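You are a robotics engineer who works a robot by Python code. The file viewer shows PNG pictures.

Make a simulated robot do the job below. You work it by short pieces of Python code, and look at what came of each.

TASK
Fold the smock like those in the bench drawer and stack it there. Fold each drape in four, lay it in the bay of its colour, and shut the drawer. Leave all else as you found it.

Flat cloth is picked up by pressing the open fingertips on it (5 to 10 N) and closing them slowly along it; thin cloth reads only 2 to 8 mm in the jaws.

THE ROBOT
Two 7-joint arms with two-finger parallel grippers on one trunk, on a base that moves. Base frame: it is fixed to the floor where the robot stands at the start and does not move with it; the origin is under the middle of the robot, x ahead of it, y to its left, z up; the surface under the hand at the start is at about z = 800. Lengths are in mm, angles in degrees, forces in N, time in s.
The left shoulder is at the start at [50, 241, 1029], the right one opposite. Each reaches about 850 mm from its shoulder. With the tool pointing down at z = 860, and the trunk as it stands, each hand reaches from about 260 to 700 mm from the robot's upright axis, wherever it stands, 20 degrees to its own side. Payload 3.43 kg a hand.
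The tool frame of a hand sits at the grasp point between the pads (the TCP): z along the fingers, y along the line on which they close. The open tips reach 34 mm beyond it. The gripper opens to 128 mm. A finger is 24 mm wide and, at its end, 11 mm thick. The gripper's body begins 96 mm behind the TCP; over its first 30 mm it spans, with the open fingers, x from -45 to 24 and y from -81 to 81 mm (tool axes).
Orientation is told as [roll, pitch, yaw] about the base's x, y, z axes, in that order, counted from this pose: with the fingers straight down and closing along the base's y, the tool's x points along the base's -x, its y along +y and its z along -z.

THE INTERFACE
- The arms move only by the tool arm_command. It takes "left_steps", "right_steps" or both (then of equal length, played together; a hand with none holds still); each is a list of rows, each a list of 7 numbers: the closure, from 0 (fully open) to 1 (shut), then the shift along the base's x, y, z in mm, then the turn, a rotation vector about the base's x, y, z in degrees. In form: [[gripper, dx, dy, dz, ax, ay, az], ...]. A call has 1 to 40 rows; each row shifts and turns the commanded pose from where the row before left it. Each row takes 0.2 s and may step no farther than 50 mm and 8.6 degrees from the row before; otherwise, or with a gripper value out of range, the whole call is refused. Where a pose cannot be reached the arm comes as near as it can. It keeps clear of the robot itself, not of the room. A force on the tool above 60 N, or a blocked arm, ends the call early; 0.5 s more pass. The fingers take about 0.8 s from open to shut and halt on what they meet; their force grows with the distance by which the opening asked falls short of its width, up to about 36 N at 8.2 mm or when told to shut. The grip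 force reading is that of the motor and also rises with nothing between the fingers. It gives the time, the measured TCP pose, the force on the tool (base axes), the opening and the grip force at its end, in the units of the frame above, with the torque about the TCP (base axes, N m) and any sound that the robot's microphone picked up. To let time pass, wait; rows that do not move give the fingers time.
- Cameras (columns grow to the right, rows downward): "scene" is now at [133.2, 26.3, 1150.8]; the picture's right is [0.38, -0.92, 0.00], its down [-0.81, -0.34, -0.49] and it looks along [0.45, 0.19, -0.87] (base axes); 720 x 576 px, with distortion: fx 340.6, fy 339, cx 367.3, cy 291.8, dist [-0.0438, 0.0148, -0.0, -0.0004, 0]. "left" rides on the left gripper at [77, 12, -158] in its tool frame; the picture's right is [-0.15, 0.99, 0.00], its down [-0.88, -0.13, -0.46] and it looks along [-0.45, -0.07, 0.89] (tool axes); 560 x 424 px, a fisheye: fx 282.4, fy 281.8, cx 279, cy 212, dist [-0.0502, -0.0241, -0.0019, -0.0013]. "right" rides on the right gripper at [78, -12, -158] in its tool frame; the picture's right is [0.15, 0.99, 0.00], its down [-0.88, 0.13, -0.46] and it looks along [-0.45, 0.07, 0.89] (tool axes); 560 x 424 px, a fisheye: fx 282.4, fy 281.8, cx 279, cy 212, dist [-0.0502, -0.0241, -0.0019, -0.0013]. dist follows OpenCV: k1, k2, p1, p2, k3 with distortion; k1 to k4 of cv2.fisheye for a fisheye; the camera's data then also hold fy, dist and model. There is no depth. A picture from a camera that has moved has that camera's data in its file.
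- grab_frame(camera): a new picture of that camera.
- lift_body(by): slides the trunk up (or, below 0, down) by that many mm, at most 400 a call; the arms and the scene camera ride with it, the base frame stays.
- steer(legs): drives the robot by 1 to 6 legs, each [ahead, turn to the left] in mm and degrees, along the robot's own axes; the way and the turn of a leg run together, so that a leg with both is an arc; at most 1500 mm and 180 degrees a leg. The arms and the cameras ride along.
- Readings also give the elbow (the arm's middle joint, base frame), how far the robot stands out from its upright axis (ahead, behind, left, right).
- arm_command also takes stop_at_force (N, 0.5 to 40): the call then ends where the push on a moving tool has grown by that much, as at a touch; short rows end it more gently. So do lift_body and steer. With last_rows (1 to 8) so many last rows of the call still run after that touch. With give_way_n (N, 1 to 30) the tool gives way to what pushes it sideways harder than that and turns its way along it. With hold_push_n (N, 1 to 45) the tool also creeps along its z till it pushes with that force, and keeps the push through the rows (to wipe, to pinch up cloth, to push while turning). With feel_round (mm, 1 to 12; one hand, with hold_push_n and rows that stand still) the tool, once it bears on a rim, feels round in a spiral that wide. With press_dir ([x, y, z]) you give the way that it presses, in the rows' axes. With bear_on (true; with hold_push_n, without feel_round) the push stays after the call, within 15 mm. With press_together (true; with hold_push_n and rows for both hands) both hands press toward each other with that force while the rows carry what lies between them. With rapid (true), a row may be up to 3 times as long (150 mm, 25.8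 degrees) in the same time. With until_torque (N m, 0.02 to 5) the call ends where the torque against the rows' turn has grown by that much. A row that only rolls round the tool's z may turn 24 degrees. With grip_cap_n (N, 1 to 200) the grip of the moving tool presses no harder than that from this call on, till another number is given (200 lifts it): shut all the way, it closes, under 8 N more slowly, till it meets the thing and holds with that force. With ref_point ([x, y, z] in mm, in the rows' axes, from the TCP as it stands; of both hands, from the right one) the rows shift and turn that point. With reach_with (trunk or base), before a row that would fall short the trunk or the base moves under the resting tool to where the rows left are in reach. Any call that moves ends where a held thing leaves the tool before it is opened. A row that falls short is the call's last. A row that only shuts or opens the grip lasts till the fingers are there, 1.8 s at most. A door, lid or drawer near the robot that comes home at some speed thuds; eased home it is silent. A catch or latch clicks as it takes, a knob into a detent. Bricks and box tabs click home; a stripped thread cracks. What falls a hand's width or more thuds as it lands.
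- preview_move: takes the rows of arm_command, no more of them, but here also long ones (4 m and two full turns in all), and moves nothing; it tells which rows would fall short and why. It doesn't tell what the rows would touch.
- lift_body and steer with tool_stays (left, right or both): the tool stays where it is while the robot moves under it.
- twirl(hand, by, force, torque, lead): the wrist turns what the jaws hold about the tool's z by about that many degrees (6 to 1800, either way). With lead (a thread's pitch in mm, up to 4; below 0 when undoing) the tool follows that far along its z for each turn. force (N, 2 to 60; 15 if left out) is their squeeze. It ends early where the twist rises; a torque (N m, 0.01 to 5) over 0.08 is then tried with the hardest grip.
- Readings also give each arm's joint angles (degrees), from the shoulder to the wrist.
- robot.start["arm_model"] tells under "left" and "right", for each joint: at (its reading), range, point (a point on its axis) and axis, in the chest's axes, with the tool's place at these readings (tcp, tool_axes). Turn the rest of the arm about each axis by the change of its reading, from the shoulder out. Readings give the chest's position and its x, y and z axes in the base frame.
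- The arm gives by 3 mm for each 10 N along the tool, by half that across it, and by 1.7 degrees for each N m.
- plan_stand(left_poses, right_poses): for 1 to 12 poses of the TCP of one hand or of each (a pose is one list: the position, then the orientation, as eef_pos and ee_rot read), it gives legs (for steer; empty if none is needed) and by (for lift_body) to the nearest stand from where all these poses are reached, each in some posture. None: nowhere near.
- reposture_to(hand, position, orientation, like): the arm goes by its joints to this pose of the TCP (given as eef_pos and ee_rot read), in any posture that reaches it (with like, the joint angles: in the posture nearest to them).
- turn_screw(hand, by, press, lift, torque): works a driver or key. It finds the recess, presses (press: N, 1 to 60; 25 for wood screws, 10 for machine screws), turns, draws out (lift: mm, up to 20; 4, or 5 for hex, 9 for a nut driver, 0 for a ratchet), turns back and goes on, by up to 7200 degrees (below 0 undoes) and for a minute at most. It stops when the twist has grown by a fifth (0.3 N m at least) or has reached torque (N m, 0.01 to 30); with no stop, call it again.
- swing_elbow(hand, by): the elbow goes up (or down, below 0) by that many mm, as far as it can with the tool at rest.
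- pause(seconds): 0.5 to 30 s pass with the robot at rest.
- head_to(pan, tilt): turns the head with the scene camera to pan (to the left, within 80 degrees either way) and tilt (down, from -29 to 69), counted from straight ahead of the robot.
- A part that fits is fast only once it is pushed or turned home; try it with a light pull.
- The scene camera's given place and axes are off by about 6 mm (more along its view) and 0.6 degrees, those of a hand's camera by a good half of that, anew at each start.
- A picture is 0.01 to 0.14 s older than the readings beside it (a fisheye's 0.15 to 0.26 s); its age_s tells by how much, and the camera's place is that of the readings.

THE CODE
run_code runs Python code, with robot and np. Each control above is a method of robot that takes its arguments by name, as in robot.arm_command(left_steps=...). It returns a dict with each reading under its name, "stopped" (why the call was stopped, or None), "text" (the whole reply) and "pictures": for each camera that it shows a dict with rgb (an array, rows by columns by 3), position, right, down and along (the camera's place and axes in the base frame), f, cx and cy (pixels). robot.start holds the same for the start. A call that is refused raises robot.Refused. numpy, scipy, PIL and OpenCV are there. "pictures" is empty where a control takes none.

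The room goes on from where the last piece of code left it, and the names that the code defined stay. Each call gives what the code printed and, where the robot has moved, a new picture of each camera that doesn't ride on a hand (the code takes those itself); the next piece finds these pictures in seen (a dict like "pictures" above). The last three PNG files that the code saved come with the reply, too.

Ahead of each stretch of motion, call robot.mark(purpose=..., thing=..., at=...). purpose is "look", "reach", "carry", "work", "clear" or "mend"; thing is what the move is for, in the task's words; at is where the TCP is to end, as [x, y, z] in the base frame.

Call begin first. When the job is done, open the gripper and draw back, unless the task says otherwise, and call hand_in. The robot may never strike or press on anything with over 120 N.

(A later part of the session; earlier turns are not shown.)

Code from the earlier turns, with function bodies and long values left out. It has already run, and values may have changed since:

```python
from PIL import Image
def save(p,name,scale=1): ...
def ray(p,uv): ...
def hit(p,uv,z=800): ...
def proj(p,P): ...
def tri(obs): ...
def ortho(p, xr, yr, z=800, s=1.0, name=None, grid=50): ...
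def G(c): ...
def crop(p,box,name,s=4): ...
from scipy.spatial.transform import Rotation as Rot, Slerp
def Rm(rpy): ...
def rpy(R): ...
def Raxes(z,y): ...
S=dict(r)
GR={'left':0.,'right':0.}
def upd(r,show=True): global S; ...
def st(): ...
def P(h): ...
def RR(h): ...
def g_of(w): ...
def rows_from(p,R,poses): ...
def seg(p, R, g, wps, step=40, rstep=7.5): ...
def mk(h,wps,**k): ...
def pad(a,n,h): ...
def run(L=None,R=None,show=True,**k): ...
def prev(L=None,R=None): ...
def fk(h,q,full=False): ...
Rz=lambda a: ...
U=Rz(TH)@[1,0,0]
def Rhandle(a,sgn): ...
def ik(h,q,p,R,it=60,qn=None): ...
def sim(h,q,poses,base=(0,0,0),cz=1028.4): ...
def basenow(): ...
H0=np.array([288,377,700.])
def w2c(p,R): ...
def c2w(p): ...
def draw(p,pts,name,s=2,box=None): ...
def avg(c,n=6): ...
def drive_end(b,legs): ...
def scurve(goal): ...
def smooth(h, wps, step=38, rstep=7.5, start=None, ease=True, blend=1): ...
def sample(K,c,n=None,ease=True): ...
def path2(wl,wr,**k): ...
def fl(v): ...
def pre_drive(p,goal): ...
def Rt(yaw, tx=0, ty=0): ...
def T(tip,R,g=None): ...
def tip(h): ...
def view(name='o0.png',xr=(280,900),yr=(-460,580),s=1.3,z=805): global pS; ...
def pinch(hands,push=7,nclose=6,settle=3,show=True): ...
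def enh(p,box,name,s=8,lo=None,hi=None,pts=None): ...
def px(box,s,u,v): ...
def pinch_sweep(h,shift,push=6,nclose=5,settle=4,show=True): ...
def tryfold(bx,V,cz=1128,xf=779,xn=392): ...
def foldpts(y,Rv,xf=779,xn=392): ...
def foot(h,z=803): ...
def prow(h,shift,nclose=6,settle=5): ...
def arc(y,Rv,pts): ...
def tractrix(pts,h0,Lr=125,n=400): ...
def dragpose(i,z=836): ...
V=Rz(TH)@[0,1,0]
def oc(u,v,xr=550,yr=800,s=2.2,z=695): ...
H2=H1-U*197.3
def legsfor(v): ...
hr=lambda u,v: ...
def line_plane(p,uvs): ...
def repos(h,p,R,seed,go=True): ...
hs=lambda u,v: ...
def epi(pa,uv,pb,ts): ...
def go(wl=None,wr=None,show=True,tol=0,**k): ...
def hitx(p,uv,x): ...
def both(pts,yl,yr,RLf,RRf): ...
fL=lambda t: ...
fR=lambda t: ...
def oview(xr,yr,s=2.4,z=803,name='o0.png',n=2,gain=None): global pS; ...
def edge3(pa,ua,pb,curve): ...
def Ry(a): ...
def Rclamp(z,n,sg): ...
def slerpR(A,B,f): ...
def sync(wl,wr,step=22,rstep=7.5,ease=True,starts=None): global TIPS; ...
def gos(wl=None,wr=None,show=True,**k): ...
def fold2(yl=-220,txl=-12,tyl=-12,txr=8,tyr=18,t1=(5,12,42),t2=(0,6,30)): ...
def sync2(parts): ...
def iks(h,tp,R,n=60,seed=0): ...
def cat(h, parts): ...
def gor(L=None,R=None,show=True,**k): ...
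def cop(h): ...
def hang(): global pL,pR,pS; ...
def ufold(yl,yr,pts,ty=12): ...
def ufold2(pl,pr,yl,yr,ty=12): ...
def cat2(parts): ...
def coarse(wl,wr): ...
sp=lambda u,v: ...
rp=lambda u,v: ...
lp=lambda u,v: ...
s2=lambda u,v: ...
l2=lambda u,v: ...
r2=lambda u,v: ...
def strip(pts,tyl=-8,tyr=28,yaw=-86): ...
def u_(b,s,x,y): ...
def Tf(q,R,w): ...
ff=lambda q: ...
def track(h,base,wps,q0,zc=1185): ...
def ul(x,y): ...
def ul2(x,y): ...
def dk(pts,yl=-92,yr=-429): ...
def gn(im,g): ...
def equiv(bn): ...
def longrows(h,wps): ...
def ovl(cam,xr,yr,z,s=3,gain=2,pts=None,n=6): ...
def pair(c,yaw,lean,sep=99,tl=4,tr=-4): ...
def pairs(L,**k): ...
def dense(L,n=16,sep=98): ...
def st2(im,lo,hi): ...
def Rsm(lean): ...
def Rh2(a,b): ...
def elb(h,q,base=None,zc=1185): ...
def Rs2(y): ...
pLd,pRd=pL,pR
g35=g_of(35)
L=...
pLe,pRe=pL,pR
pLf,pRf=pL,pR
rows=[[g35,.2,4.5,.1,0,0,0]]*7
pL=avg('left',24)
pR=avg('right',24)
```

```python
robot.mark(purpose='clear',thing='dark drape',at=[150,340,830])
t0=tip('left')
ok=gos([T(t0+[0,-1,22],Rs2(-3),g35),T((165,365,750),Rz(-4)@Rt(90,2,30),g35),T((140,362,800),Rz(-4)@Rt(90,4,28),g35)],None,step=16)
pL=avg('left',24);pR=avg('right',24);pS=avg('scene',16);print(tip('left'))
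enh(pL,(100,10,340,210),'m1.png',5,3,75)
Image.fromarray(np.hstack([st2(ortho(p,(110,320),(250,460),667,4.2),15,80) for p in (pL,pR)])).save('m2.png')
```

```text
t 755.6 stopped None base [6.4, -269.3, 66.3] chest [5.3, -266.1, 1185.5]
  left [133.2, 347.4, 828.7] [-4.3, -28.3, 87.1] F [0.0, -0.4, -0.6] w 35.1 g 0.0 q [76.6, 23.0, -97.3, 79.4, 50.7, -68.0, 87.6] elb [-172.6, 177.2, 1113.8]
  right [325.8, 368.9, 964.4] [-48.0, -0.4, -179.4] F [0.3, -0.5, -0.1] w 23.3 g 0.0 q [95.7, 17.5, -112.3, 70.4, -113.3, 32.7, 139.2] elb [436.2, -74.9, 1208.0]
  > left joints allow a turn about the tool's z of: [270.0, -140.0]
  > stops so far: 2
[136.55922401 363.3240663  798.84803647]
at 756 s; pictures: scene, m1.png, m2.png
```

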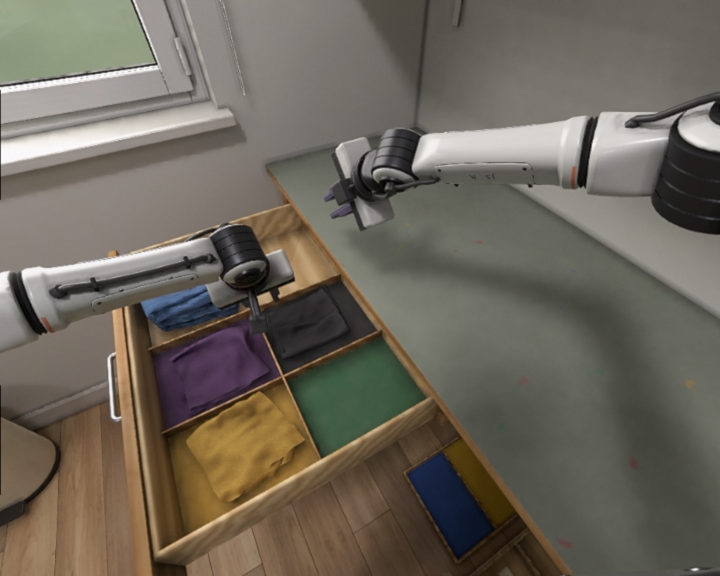

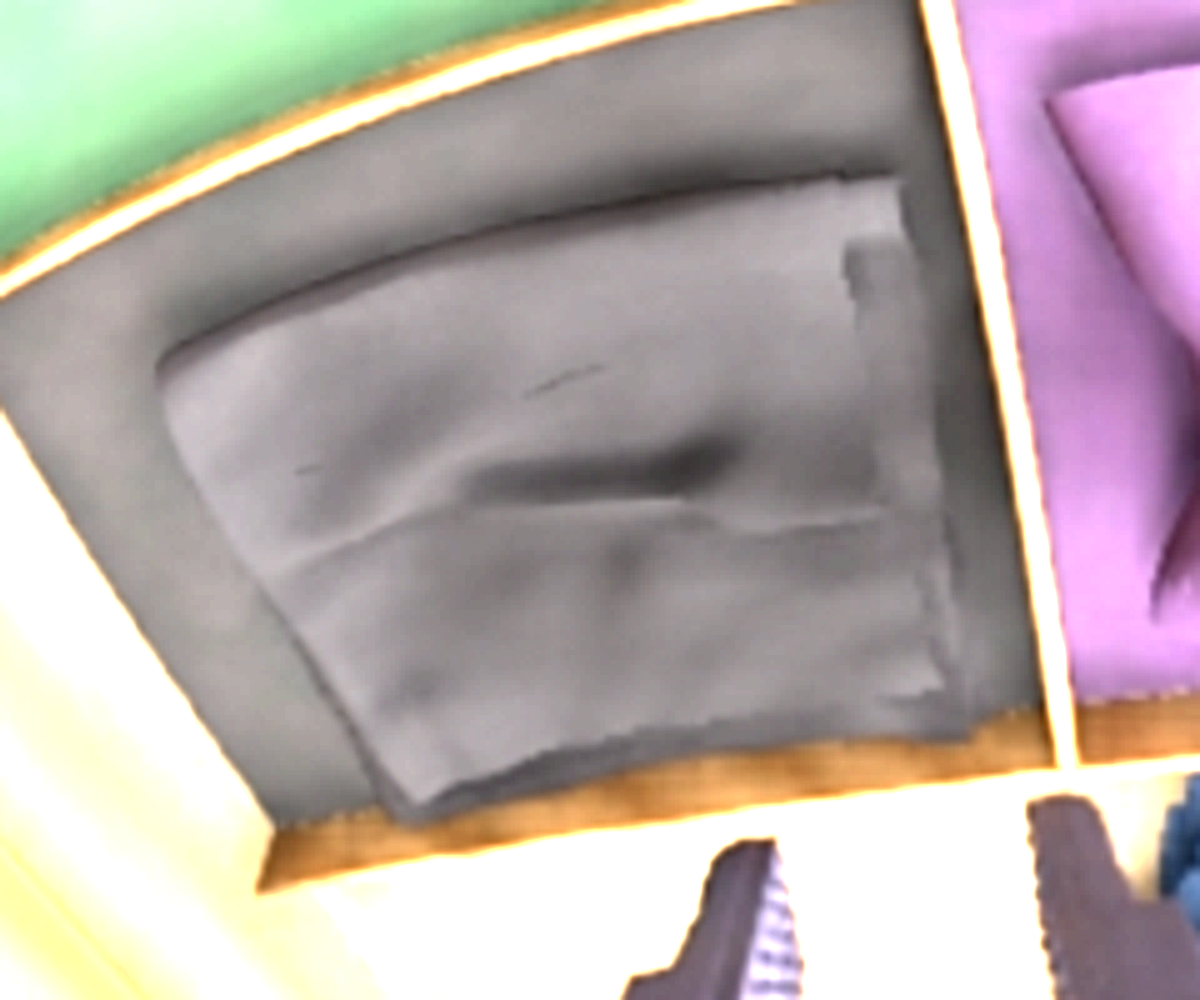

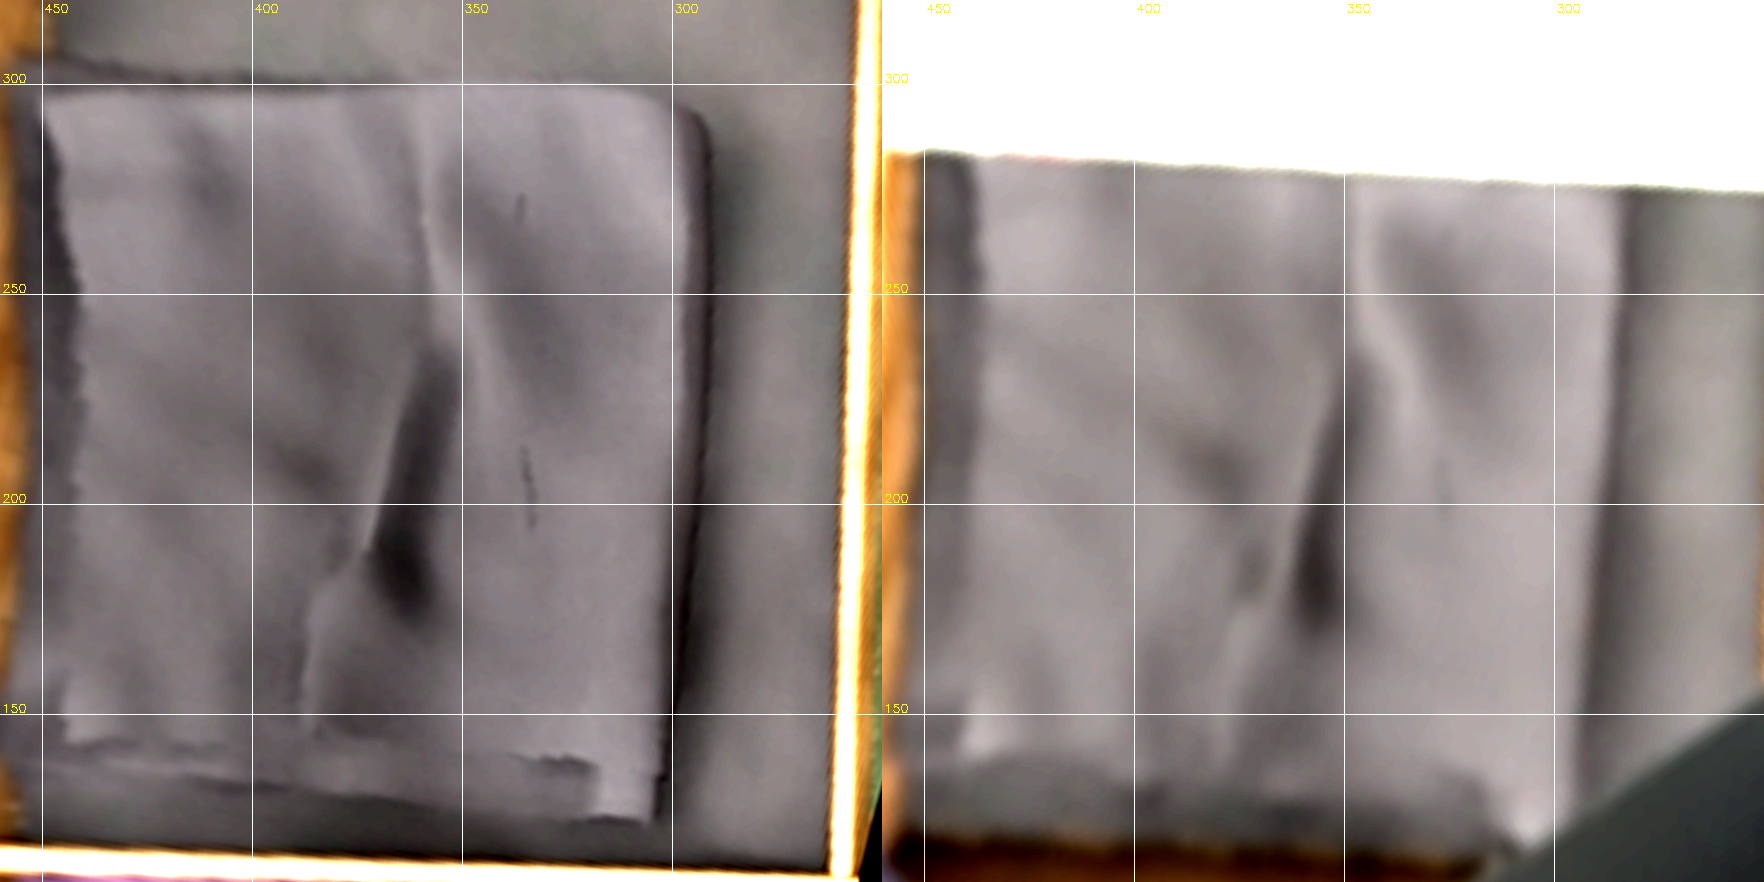

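```python
pts=np.array([H2+V*k for k in (-60,-30,0,30,60)])
a=enh(pS,(70,320,190,450),None,7,5,220,pts=pts)
b=enh(pS,(120,240,260,350),None,7,5,220)
H_=max(a.shape[0],b.shape[0]);b=np.pad(b,((0,H_-b.shape[0]),(0,0),(0,0)))
Image.fromarray(np.hstack([a,b])).save('m1.png')
```

```text
at 756 s; pictures: m1.png
```

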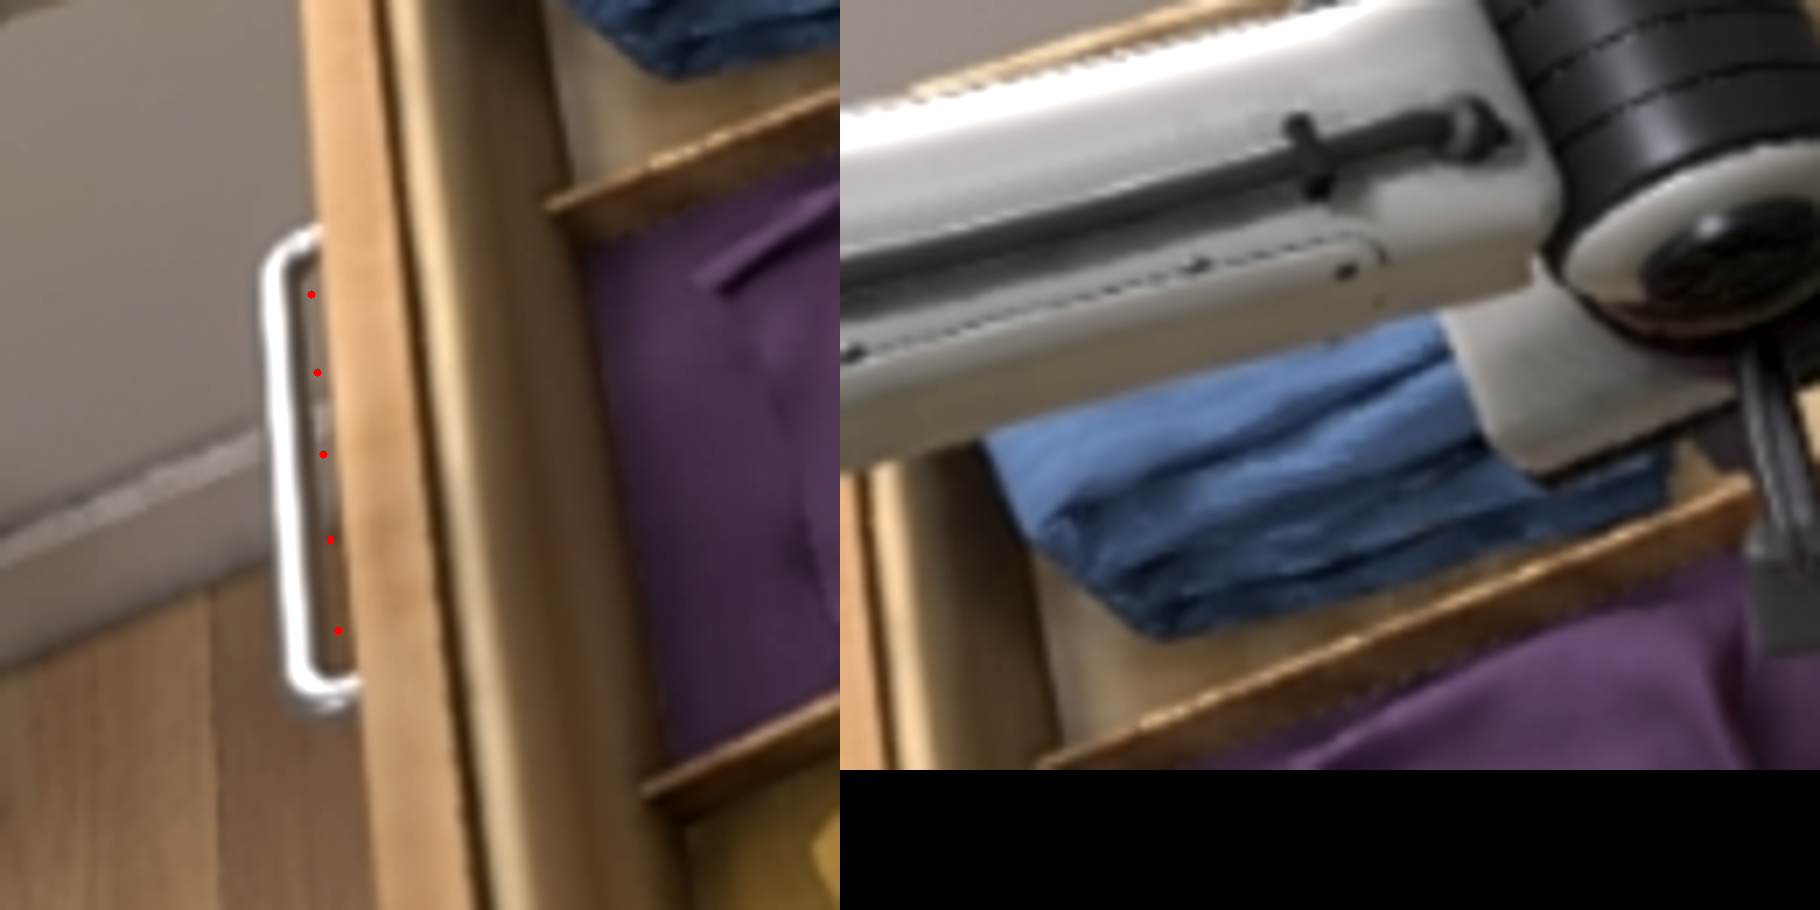

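```python
RH=Rh2(56,22);Hg=H2-V*12
robot.mark(purpose='reach',thing='drawer',at=fl(Hg-15*RH[:,2]))
g32=g_of(32)
wl=[T((20,365,835),Rh2(78,26),g32),T((-130,360,838),Rh2(68,24),g32),T((-215,353,805),Rh2(59,22),g32),T(Hg-62*RH[:,2],RH,g32)]
ok=gos(wl,None,step=30)
pL=avg('left',6);pS=avg('scene',4)
pts=np.array([H2+V*k for k in (-60,-30,0,30,60)])
enh(pL,(80,30,480,330),'m1.png',3,5,240,pts=pts);print(tip('left'))
```

```text
t 759.4 stopped None base [6.4, -269.3, 66.3] chest [5.2, -266.2, 1185.4]
  left [-239.4, 352.1, 772.9] [-35.6, -18.2, 100.1] F [-0.8, -0.5, 0.5] w 32.5 g 0.2 q [55.6, 80.9, -94.6, 82.7, 140.9, -24.1, -12.6] elb [-449.9, 49.4, 1145.6]
  right [325.6, 368.9, 964.6] [-48.0, -0.4, -179.3] F [0.1, 0.2, 0.3] w 23.3 g 0.0 q [95.7, 17.5, -112.3, 70.4, -113.3, 32.7, 139.3] elb [436.2, -74.9, 1208.0]
  > left joints allow a turn about the tool's z of: [160.0, -200.0]
  > stops so far: 2
[-221.428762    364.07171248  746.63761807]
at 759 s; pictures: scene, m1.png
```

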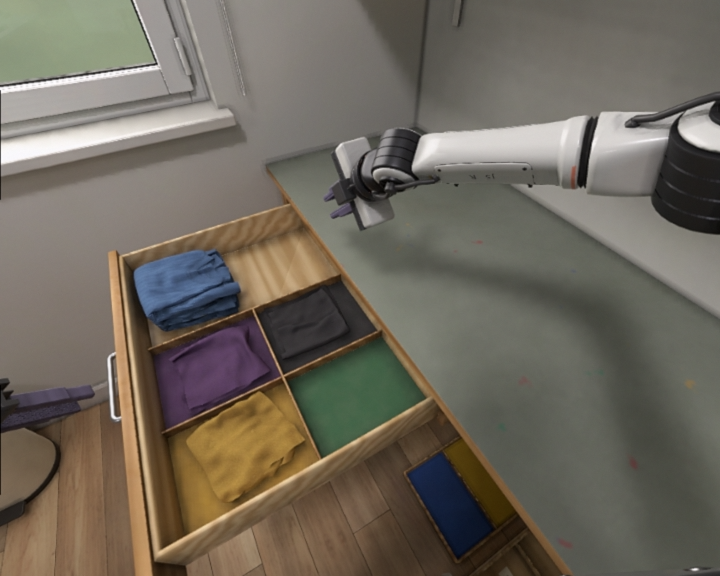

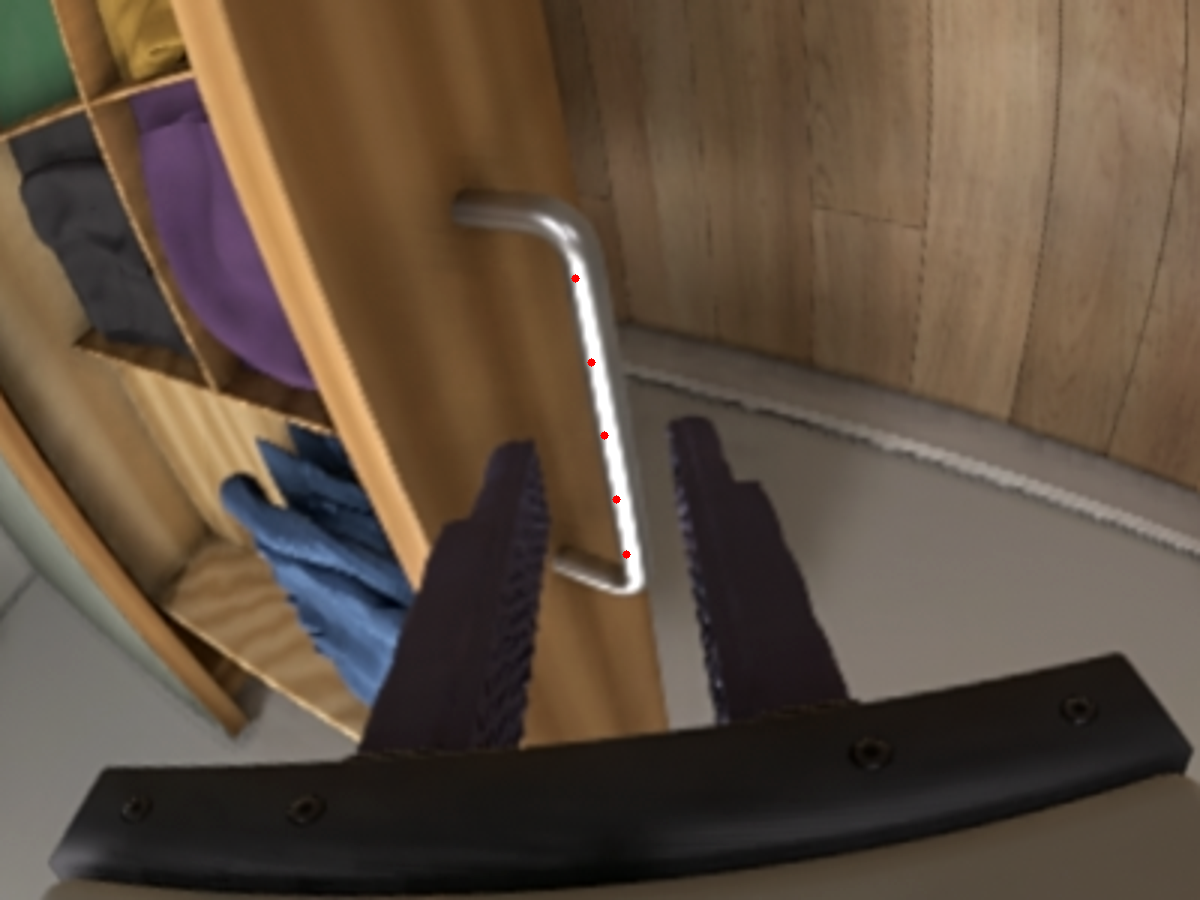

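```python
pS=avg('scene',16);pR=avg('right',8);pL=avg('left',8)
Image.fromarray(gn(ortho(pS,(-190,370),(20,820),680,2.0,grid=100),1.6)).save('m1.png')
Image.fromarray(np.hstack([enh(pS,(120,230,260,345),None,7,5,200)[:800],enh(pR,(200,220,360,380),None,5,5,200)])).save('m2.png')
```

```text
at 759 s; pictures: m1.png, m2.png
```

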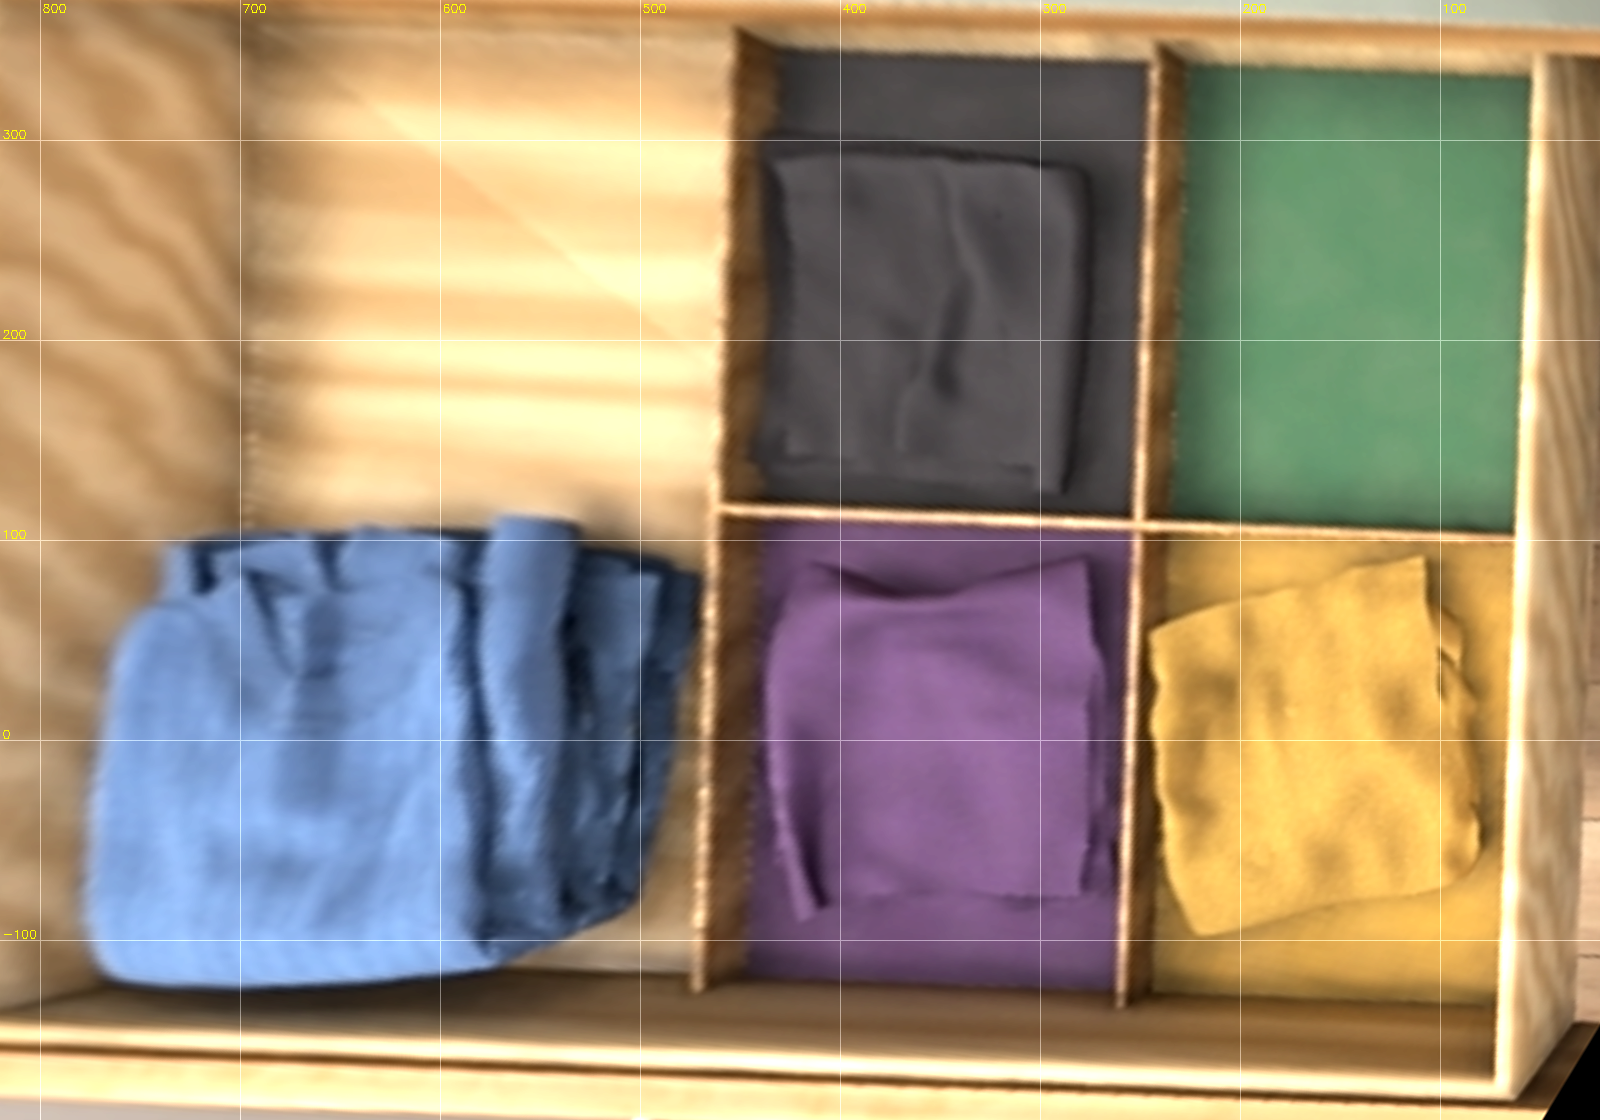

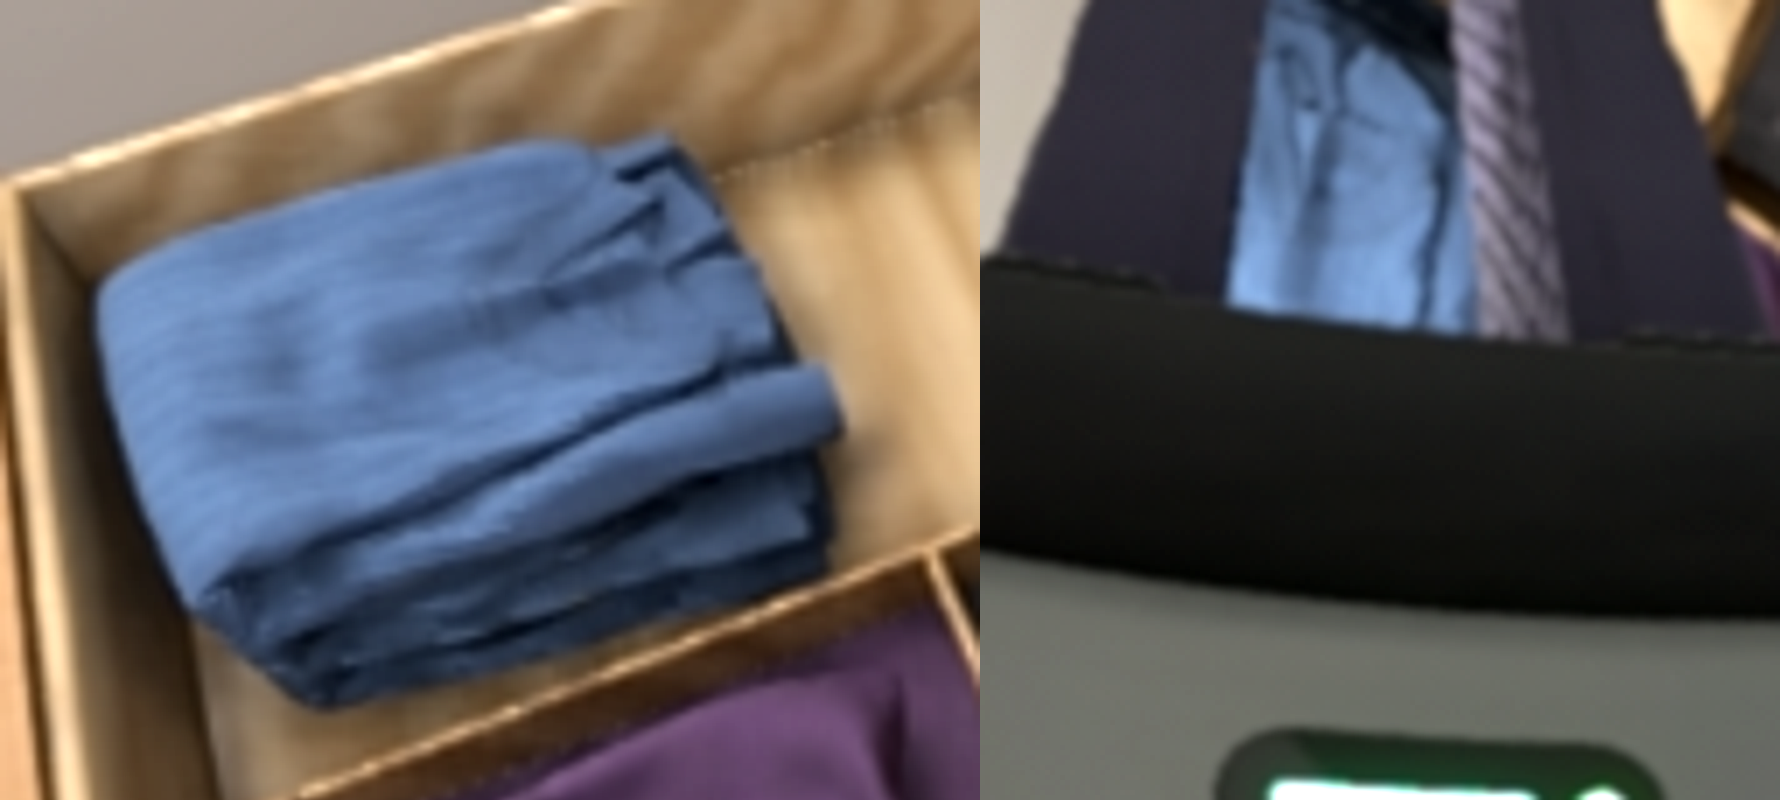

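```python
Hg2=Hg+[-1.5,0,-1.5]
L=cat('left',[([T(Hg2+17*RH[:,2],RH,g32)],dict(step=16))])+[[1,0,0,0,0,0,0]]
ok=gor(L)
tH0=P('left').copy()
pv=robot.preview_move(left_steps=[[1,*(U*12),0,0,0]]*40);print(pv['text'])
if ok and 8<S['left_width']<15:
    robot.mark(purpose='work',thing='drawer',at=fl(tH0+U*477))
    sp=[5,10,15]+[19]*8+[16,12,8]
    r=run(L=[[1,*(U*s),0,0,0] for s in sp],give_way_n=8);print(sum(sp),(P('left')-tH0).round(1),S['left_torque'])
```

```text
t 762.5 stopped None base [6.4, -269.4, 66.3] chest [5.8, -266.6, 1185.9]
  left [-196.3, 377.0, 713.9] [-36.5, -18.1, 101.0] F [3.1, -2.5, 2.9] w 11.8 g 36.5 q [46.1, 67.3, -86.8, 69.5, 143.4, -22.4, -16.6] elb [-407.7, 84.7, 1092.3]
  right [326.0, 368.4, 964.9] [-48.1, -0.5, -179.4] F [0.1, -0.1, -0.6] w 23.3 g 0.0 q [95.6, 17.5, -112.3, 70.4, -113.5, 32.6, 139.4] elb [435.9, -71.2, 1208.2]
  > left joints allow a turn about the tool's z of: [170.0, -200.0]
  > stops so far: 2
every row is in reach
t 765.7 stopped None base [6.4, -269.3, 66.3] chest [5.3, -266.7, 1185.8]
  left [16.0, 367.6, 713.7] [-36.4, -18.2, 100.9] F [-3.7, -6.0, 3.9] w 11.8 g 36.5 q [82.1, 37.0, -140.0, 75.3, 130.0, 5.0, 34.1] elb [-253.2, 178.8, 1137.2]
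  right [325.4, 368.4, 965.1] [-48.1, -0.5, -179.4] F [-0.3, 0.0, -0.7] w 23.3 g 0.0 q [95.6, 17.5, -112.3, 70.4, -113.5, 32.6, 139.4] elb [435.9, -71.2, 1208.2]
  > left joints allow a turn about the tool's z of: [230.0, -170.0]
  > stops so far: 2
218 [ 2.123e+02 -9.400e+00 -2.000e-01] [0.18, 0.11, 0.43]
at 766 s; pictures: scene
```

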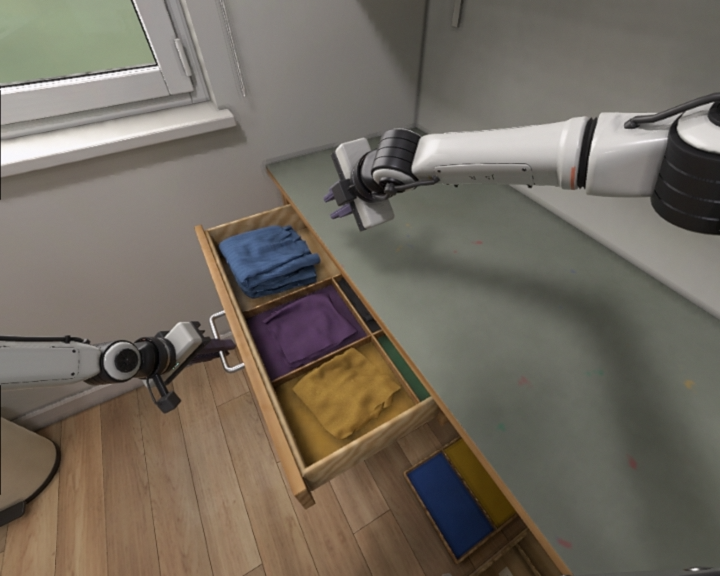

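```python
U2=np.array([np.cos(np.radians(-2.6)),np.sin(np.radians(-2.6)),0])
sp=[6,12]+[15]*6+[12,6]
rows=[[1,*(U2*s),0,0,0] for s in sp]
print(robot.preview_move(left_steps=rows+[[1,*(U2*14),0,0,0]]*10)['text'])
r=run(L=rows,give_way_n=8);print(sum(sp),(P('left')-tH0).round(1),S['left_torque'])
pS=avg('scene',6);enh(pS,(220,180,440,460),'m1.png',4,5,200)
```

```text
left hand would fall short: row 17 (row 17: joint 3, 5 at its end (1 is at the shoulder); short by 14.0 mm and 1.0 degrees; another posture of the arm reaches the last pose; with reach_with the robot looks for a place from which the rows are in reach)
t 768.2 stopped None base [6.4, -269.3, 66.3] chest [5.2, -266.3, 1185.6]
  left [142.0, 361.2, 714.1] [-36.7, -17.9, 100.7] F [-4.0, -2.8, 1.5] w 11.8 g 35.9 q [83.5, 14.1, -148.7, 63.7, 146.6, 6.1, 38.5] elb [-132.4, 176.7, 1135.2]
  right [325.3, 368.7, 965.0] [-48.1, -0.5, -179.4] F [0.0, 0.1, 0.1] w 23.3 g 0.1 q [95.6, 17.5, -112.3, 70.4, -113.5, 32.6, 139.3] elb [435.9, -71.2, 1208.2]
  > left joints allow a turn about the tool's z of: [210.0, -150.0]
  > stops so far: 2
126 [ 3.383e+02 -1.580e+01  2.000e-01] [-0.4, -0.03, -0.06]
at 768 s; pictures: scene, m1.png
```

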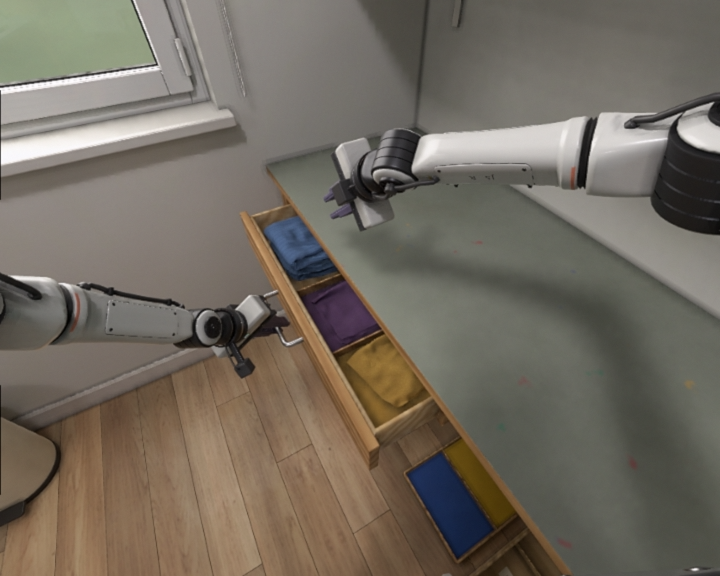

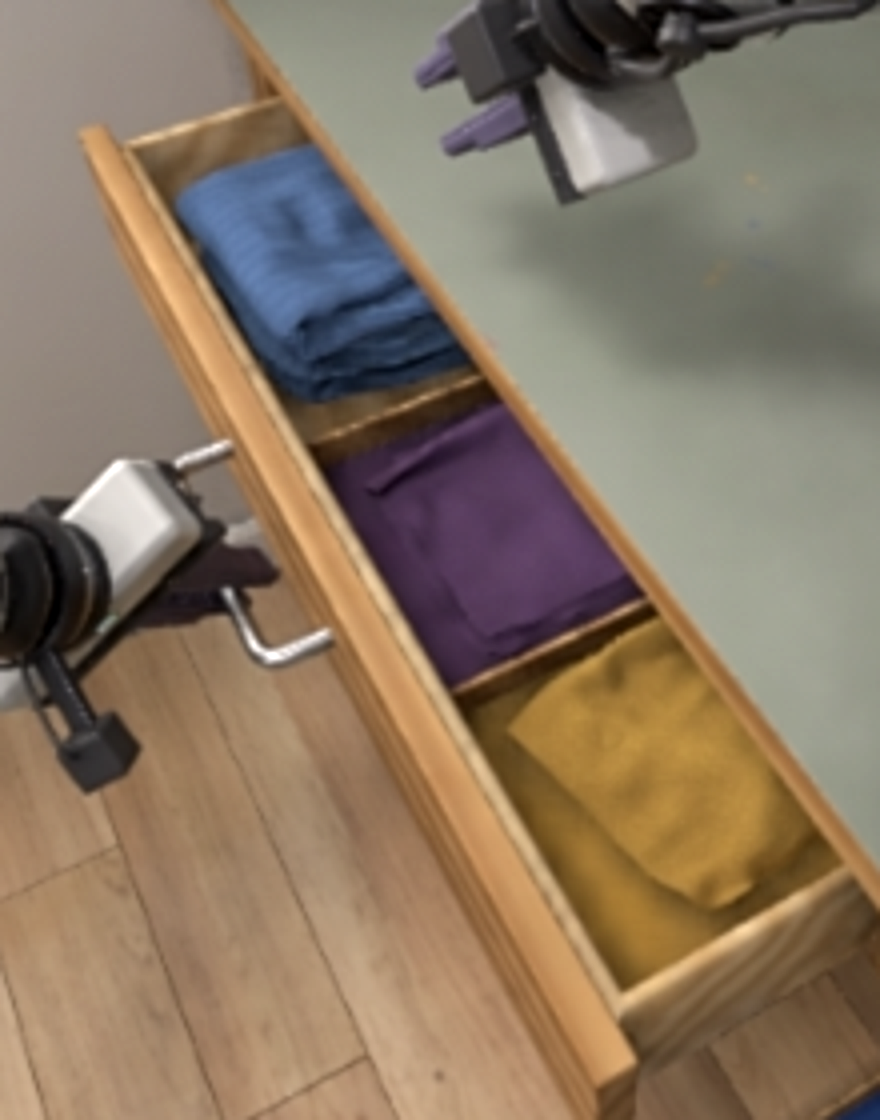

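```python
def pushrows(da,db,sp):
    R0_=RR('left');Hc=P('left')+17*R0_[:,2];n=len(sp);rows=[];p0=P('left').copy();Rp=R0_;s=0
    for i,d in enumerate(sp):
        s+=d;f=min(1,s/90)
        R=Rot.from_rotvec(V*da*f,degrees=True).as_matrix()@R0_@Rot.from_rotvec([0,-db*f,0],degrees=True).as_matrix()
        p=Hc+U2*s-17*R[:,2];rows.append([1]+fl(p-p0)+fl(Rot.from_matrix(R@Rp.T).as_rotvec(degrees=True)));p0,Rp=p,R
    return rows,Rp
sp=[6,12]+[14]*7+[9,6,4,4,4,4]
for da,db in ((0,0),(4,0),(8,0),(-6,0),(-10,0),(0,6),(4,6),(0,-6)):
    rows,Rp=pushrows(da,db,sp);print(da,db,Rp[:,2].round(2),robot.preview_move(left_steps=rows)['text'][:110])
```

```text
0 0 [ 0.54  0.35 -0.76] left hand would fall short: row 7 (row 7: joint 3, 5 at its end (1 is at the shoulder); short by 14.0 mm and 1
4 0 [ 0.49  0.36 -0.8 ] left hand would fall short: row 4, 6 (row 4: joint 3, 5 at its end (1 is at the shoulder); short by 16.0 mm an
8 0 [ 0.43  0.36 -0.83] left hand would fall short: row 3, 4, 5, 6 (row 3: joint 3, 5 at its end (1 is at the shoulder); short by 14.0
-6 0 [ 0.62  0.35 -0.7 ] every row is in reach
-10 0 [ 0.67  0.35 -0.66] every row is in reach
0 6 [ 0.52  0.45 -0.73] left hand would fall short: row 4, 6, 9 (row 4: joint 3, 5 at its end (1 is at the shoulder); short by 16.0 mm
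4 6 [ 0.47  0.45 -0.76] left hand would fall short: row 3, 4, 5, 6, 8 (row 3: joint 3, 5 at its end (1 is at the shoulder); short by 1
0 -6 [ 0.56  0.25 -0.79] left hand would fall short: row 14, 15 (row 14: the arm is stretched; short by 4.0 mm and 0.0 degrees; the las
at 768 s; pictures: scene
```

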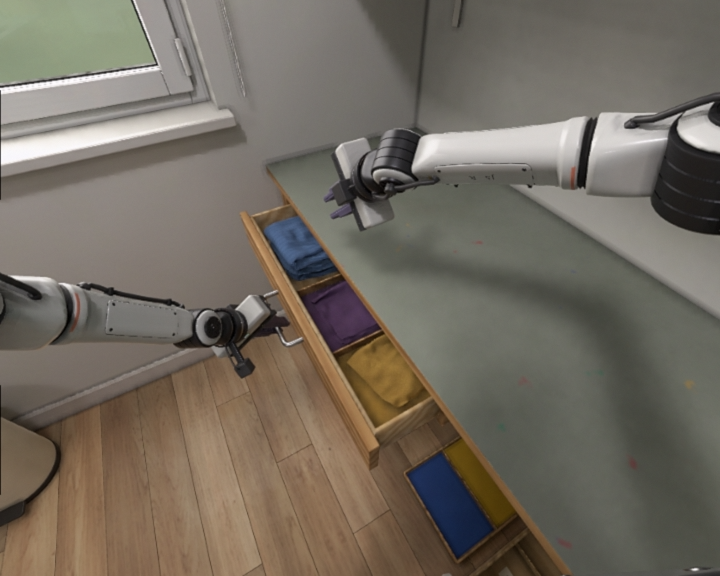

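```python
sp=[6,12]+[14]*6+[10,7,5]
rows,Rp=pushrows(-8,0,sp);print(sum(sp))
pv=robot.preview_move(left_steps=rows+[[1,*(U2*4),0,0,0]]*6)['text'];print(pv)
if 'every row' in pv:
    r=run(L=rows,give_way_n=8);print((P('left')-tH0).round(1),S['left_torque'])
    if not S['stopped']:
        r=run(L=[[1,*(U2*3),0,0,0]]*9,stop_at_force=9);print((P('left')-tH0).round(1),S['left_torque']);print([l for l in r['text'].split('\n') if 'sound' in l or 'heard' in l])
pS=avg('scene',6);enh(pS,(220,160,480,480),'m1.png',3,5,200)
pL=avg('left',4);Image.fromarray(pL['rgb']).resize((1120,848)).save('m2.png')
```

```text
124
every row is in reach
t 770.9 stopped None base [6.4, -269.3, 66.3] chest [5.2, -266.3, 1185.6]
  left [265.5, 357.5, 711.6] [-44.5, -15.7, 102.8] F [-3.9, -4.0, 2.1] w 11.8 g 35.5 q [67.8, 2.4, -125.6, 35.4, 137.9, -5.4, 35.0] elb [-79.2, 132.3, 1057.0]
  right [325.3, 368.7, 965.0] [-48.1, -0.5, -179.5] F [-0.5, -0.1, 0.0] w 23.3 g 0.0 q [95.6, 17.5, -112.3, 70.4, -113.5, 32.6, 139.4] elb [435.9, -71.2, 1208.2]
  > left joints allow a turn about the tool's z of: [230.0, -160.0]
  > stops so far: 2
[461.8 -19.5  -2.3] [-0.02, 0.09, 0.37]
t 773.1 stopped stopped in row 8 (left hand): the force on the tool changed by as much as was asked; the commanded pose now lies on the row's line, as far along as the tool got base [6.5, -269.3, 66.3] chest [5.1, -266.8, 1185.6]
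  left [282.3, 358.0, 712.9] [-44.7, -15.7, 102.9] F [-4.5, -6.7, 6.0] w 11.8 g 35.6 q [64.7, -1.5, -120.2, 27.4, 136.6, -9.3, 31.6] elb [-60.1, 117.1, 1044.3]
  right [325.3, 368.2, 965.2] [-48.1, -0.5, -179.5] F [-0.7, -1.6, 0.2] w 23.3 g 0.1 q [95.6, 17.5, -112.3, 70.4, -113.5, 32.6, 139.4] elb [435.9, -71.2, 1208.2]
  > left joints allow a turn about the tool's z of: [220.0, -160.0]
  > heard: thud
  > stops so far: 2
  > stopped in row 8 (left hand): the force on the tool changed by as much as was asked; the commanded pose now lies on the row's line, as far along as the tool got
[478.6 -19.   -1. ] [-0.12, -0.15, -0.18]
['heard: thud']
at 773 s; pictures: scene, m1.png, m2.png
```

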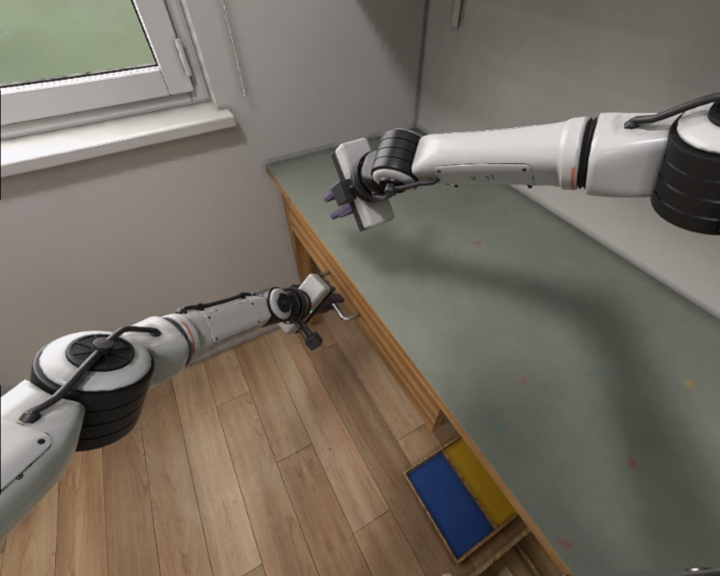

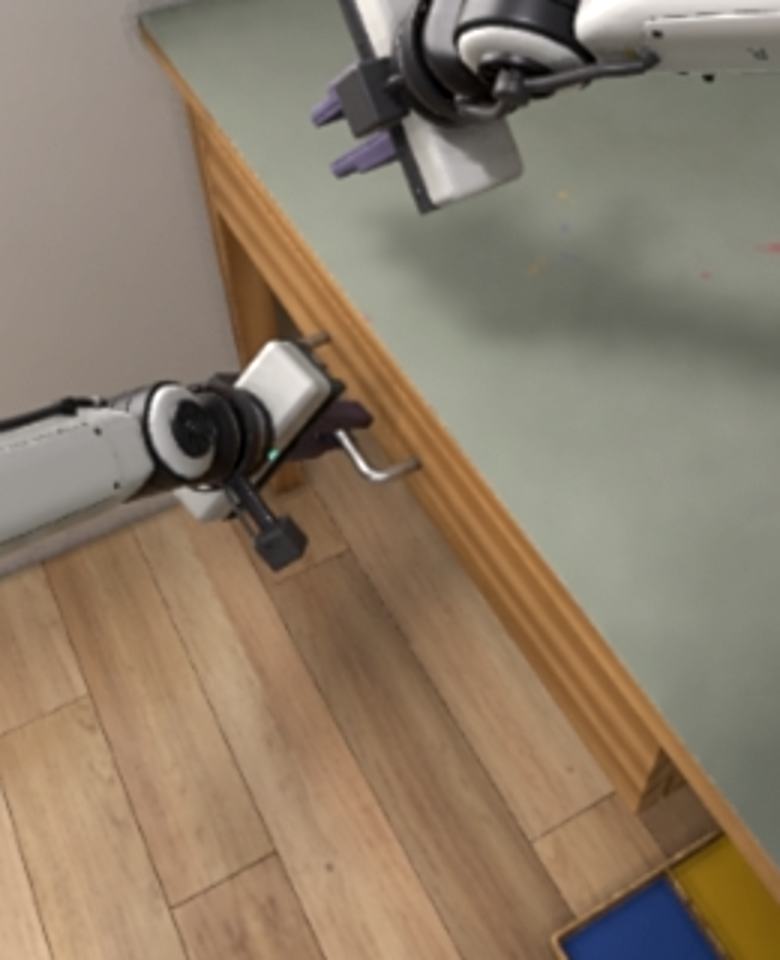

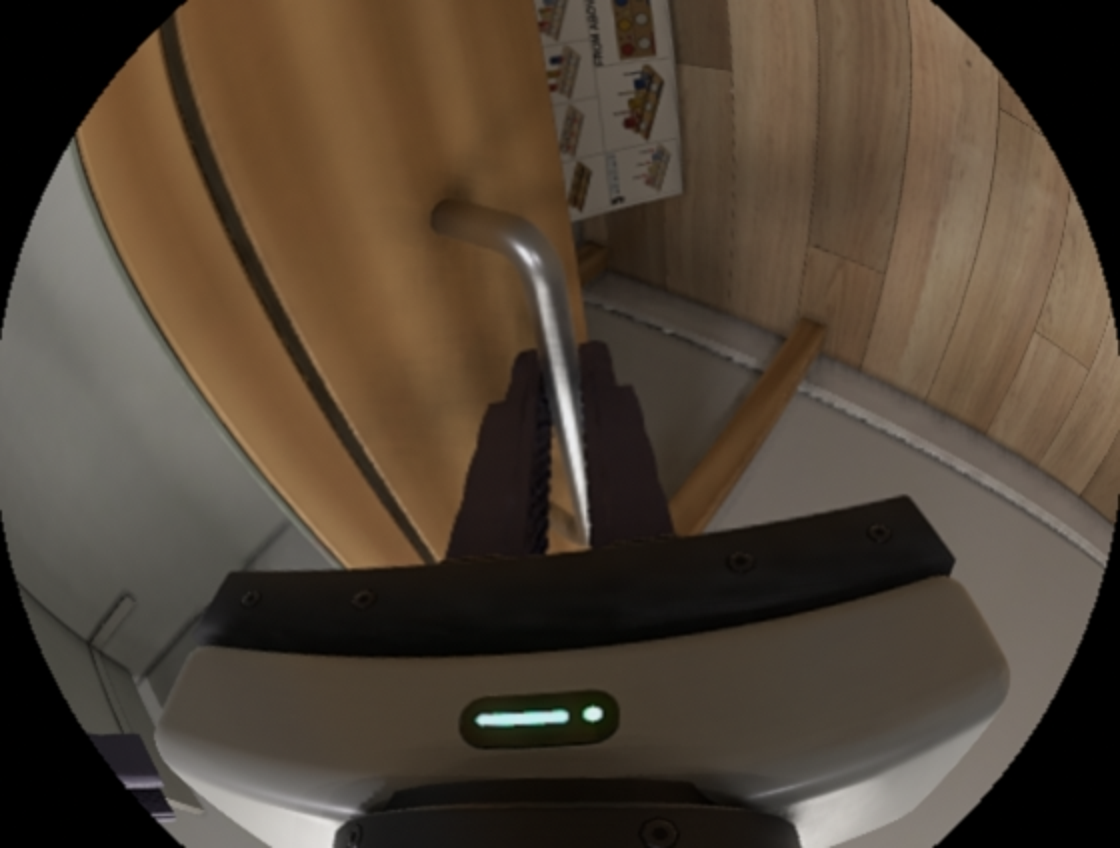

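```python
Rc=RR('left');t0=tip('left');g30=g_of(30)
tE=t0-60*Rc[:,2]+[-110,-45,110]
robot.mark(purpose='clear',thing='drawer',at=fl(tE-34*Rh2(58,24)[:,2]))
L=[[g30,0,0,0,0,0,0]]
GRs=GR['left'];GR['left']=g30
L+=cat('left',[([T(t0-45*Rc[:,2],Rc,g30),T(t0-60*Rc[:,2]+[-40,-12,45],Rh2(50,22),g_of(60)),T(tE,Rh2(50,24),0)],dict(step=22))]);GR['left']=GRs
n=len(L);Rr=[[GR['right']*(1-(i+1)/n),0,0,0,0,0,0] for i in range(n)]
ok=gor(L,Rr)
pS=avg('scene',6);pL=avg('left',6)
pts=np.array([H0+V*k for k in (-60,-30,0,30,60)])
enh(pL,(0,0,560,424),'m1.png',2,5,220,pts=pts)
```

```text
NOT RUN 14 left hand would fall short: row 8, 11, 14 (row 8: joint 3, 5 at its end (1 is at the shoulder); short by 21.0 mm and 2.0 degrees; another posture of the arm reaches the last pose; with reach_with the robot looks for a place from which the rows are in reach)
at 773 s; pictures: scene, m1.png
```

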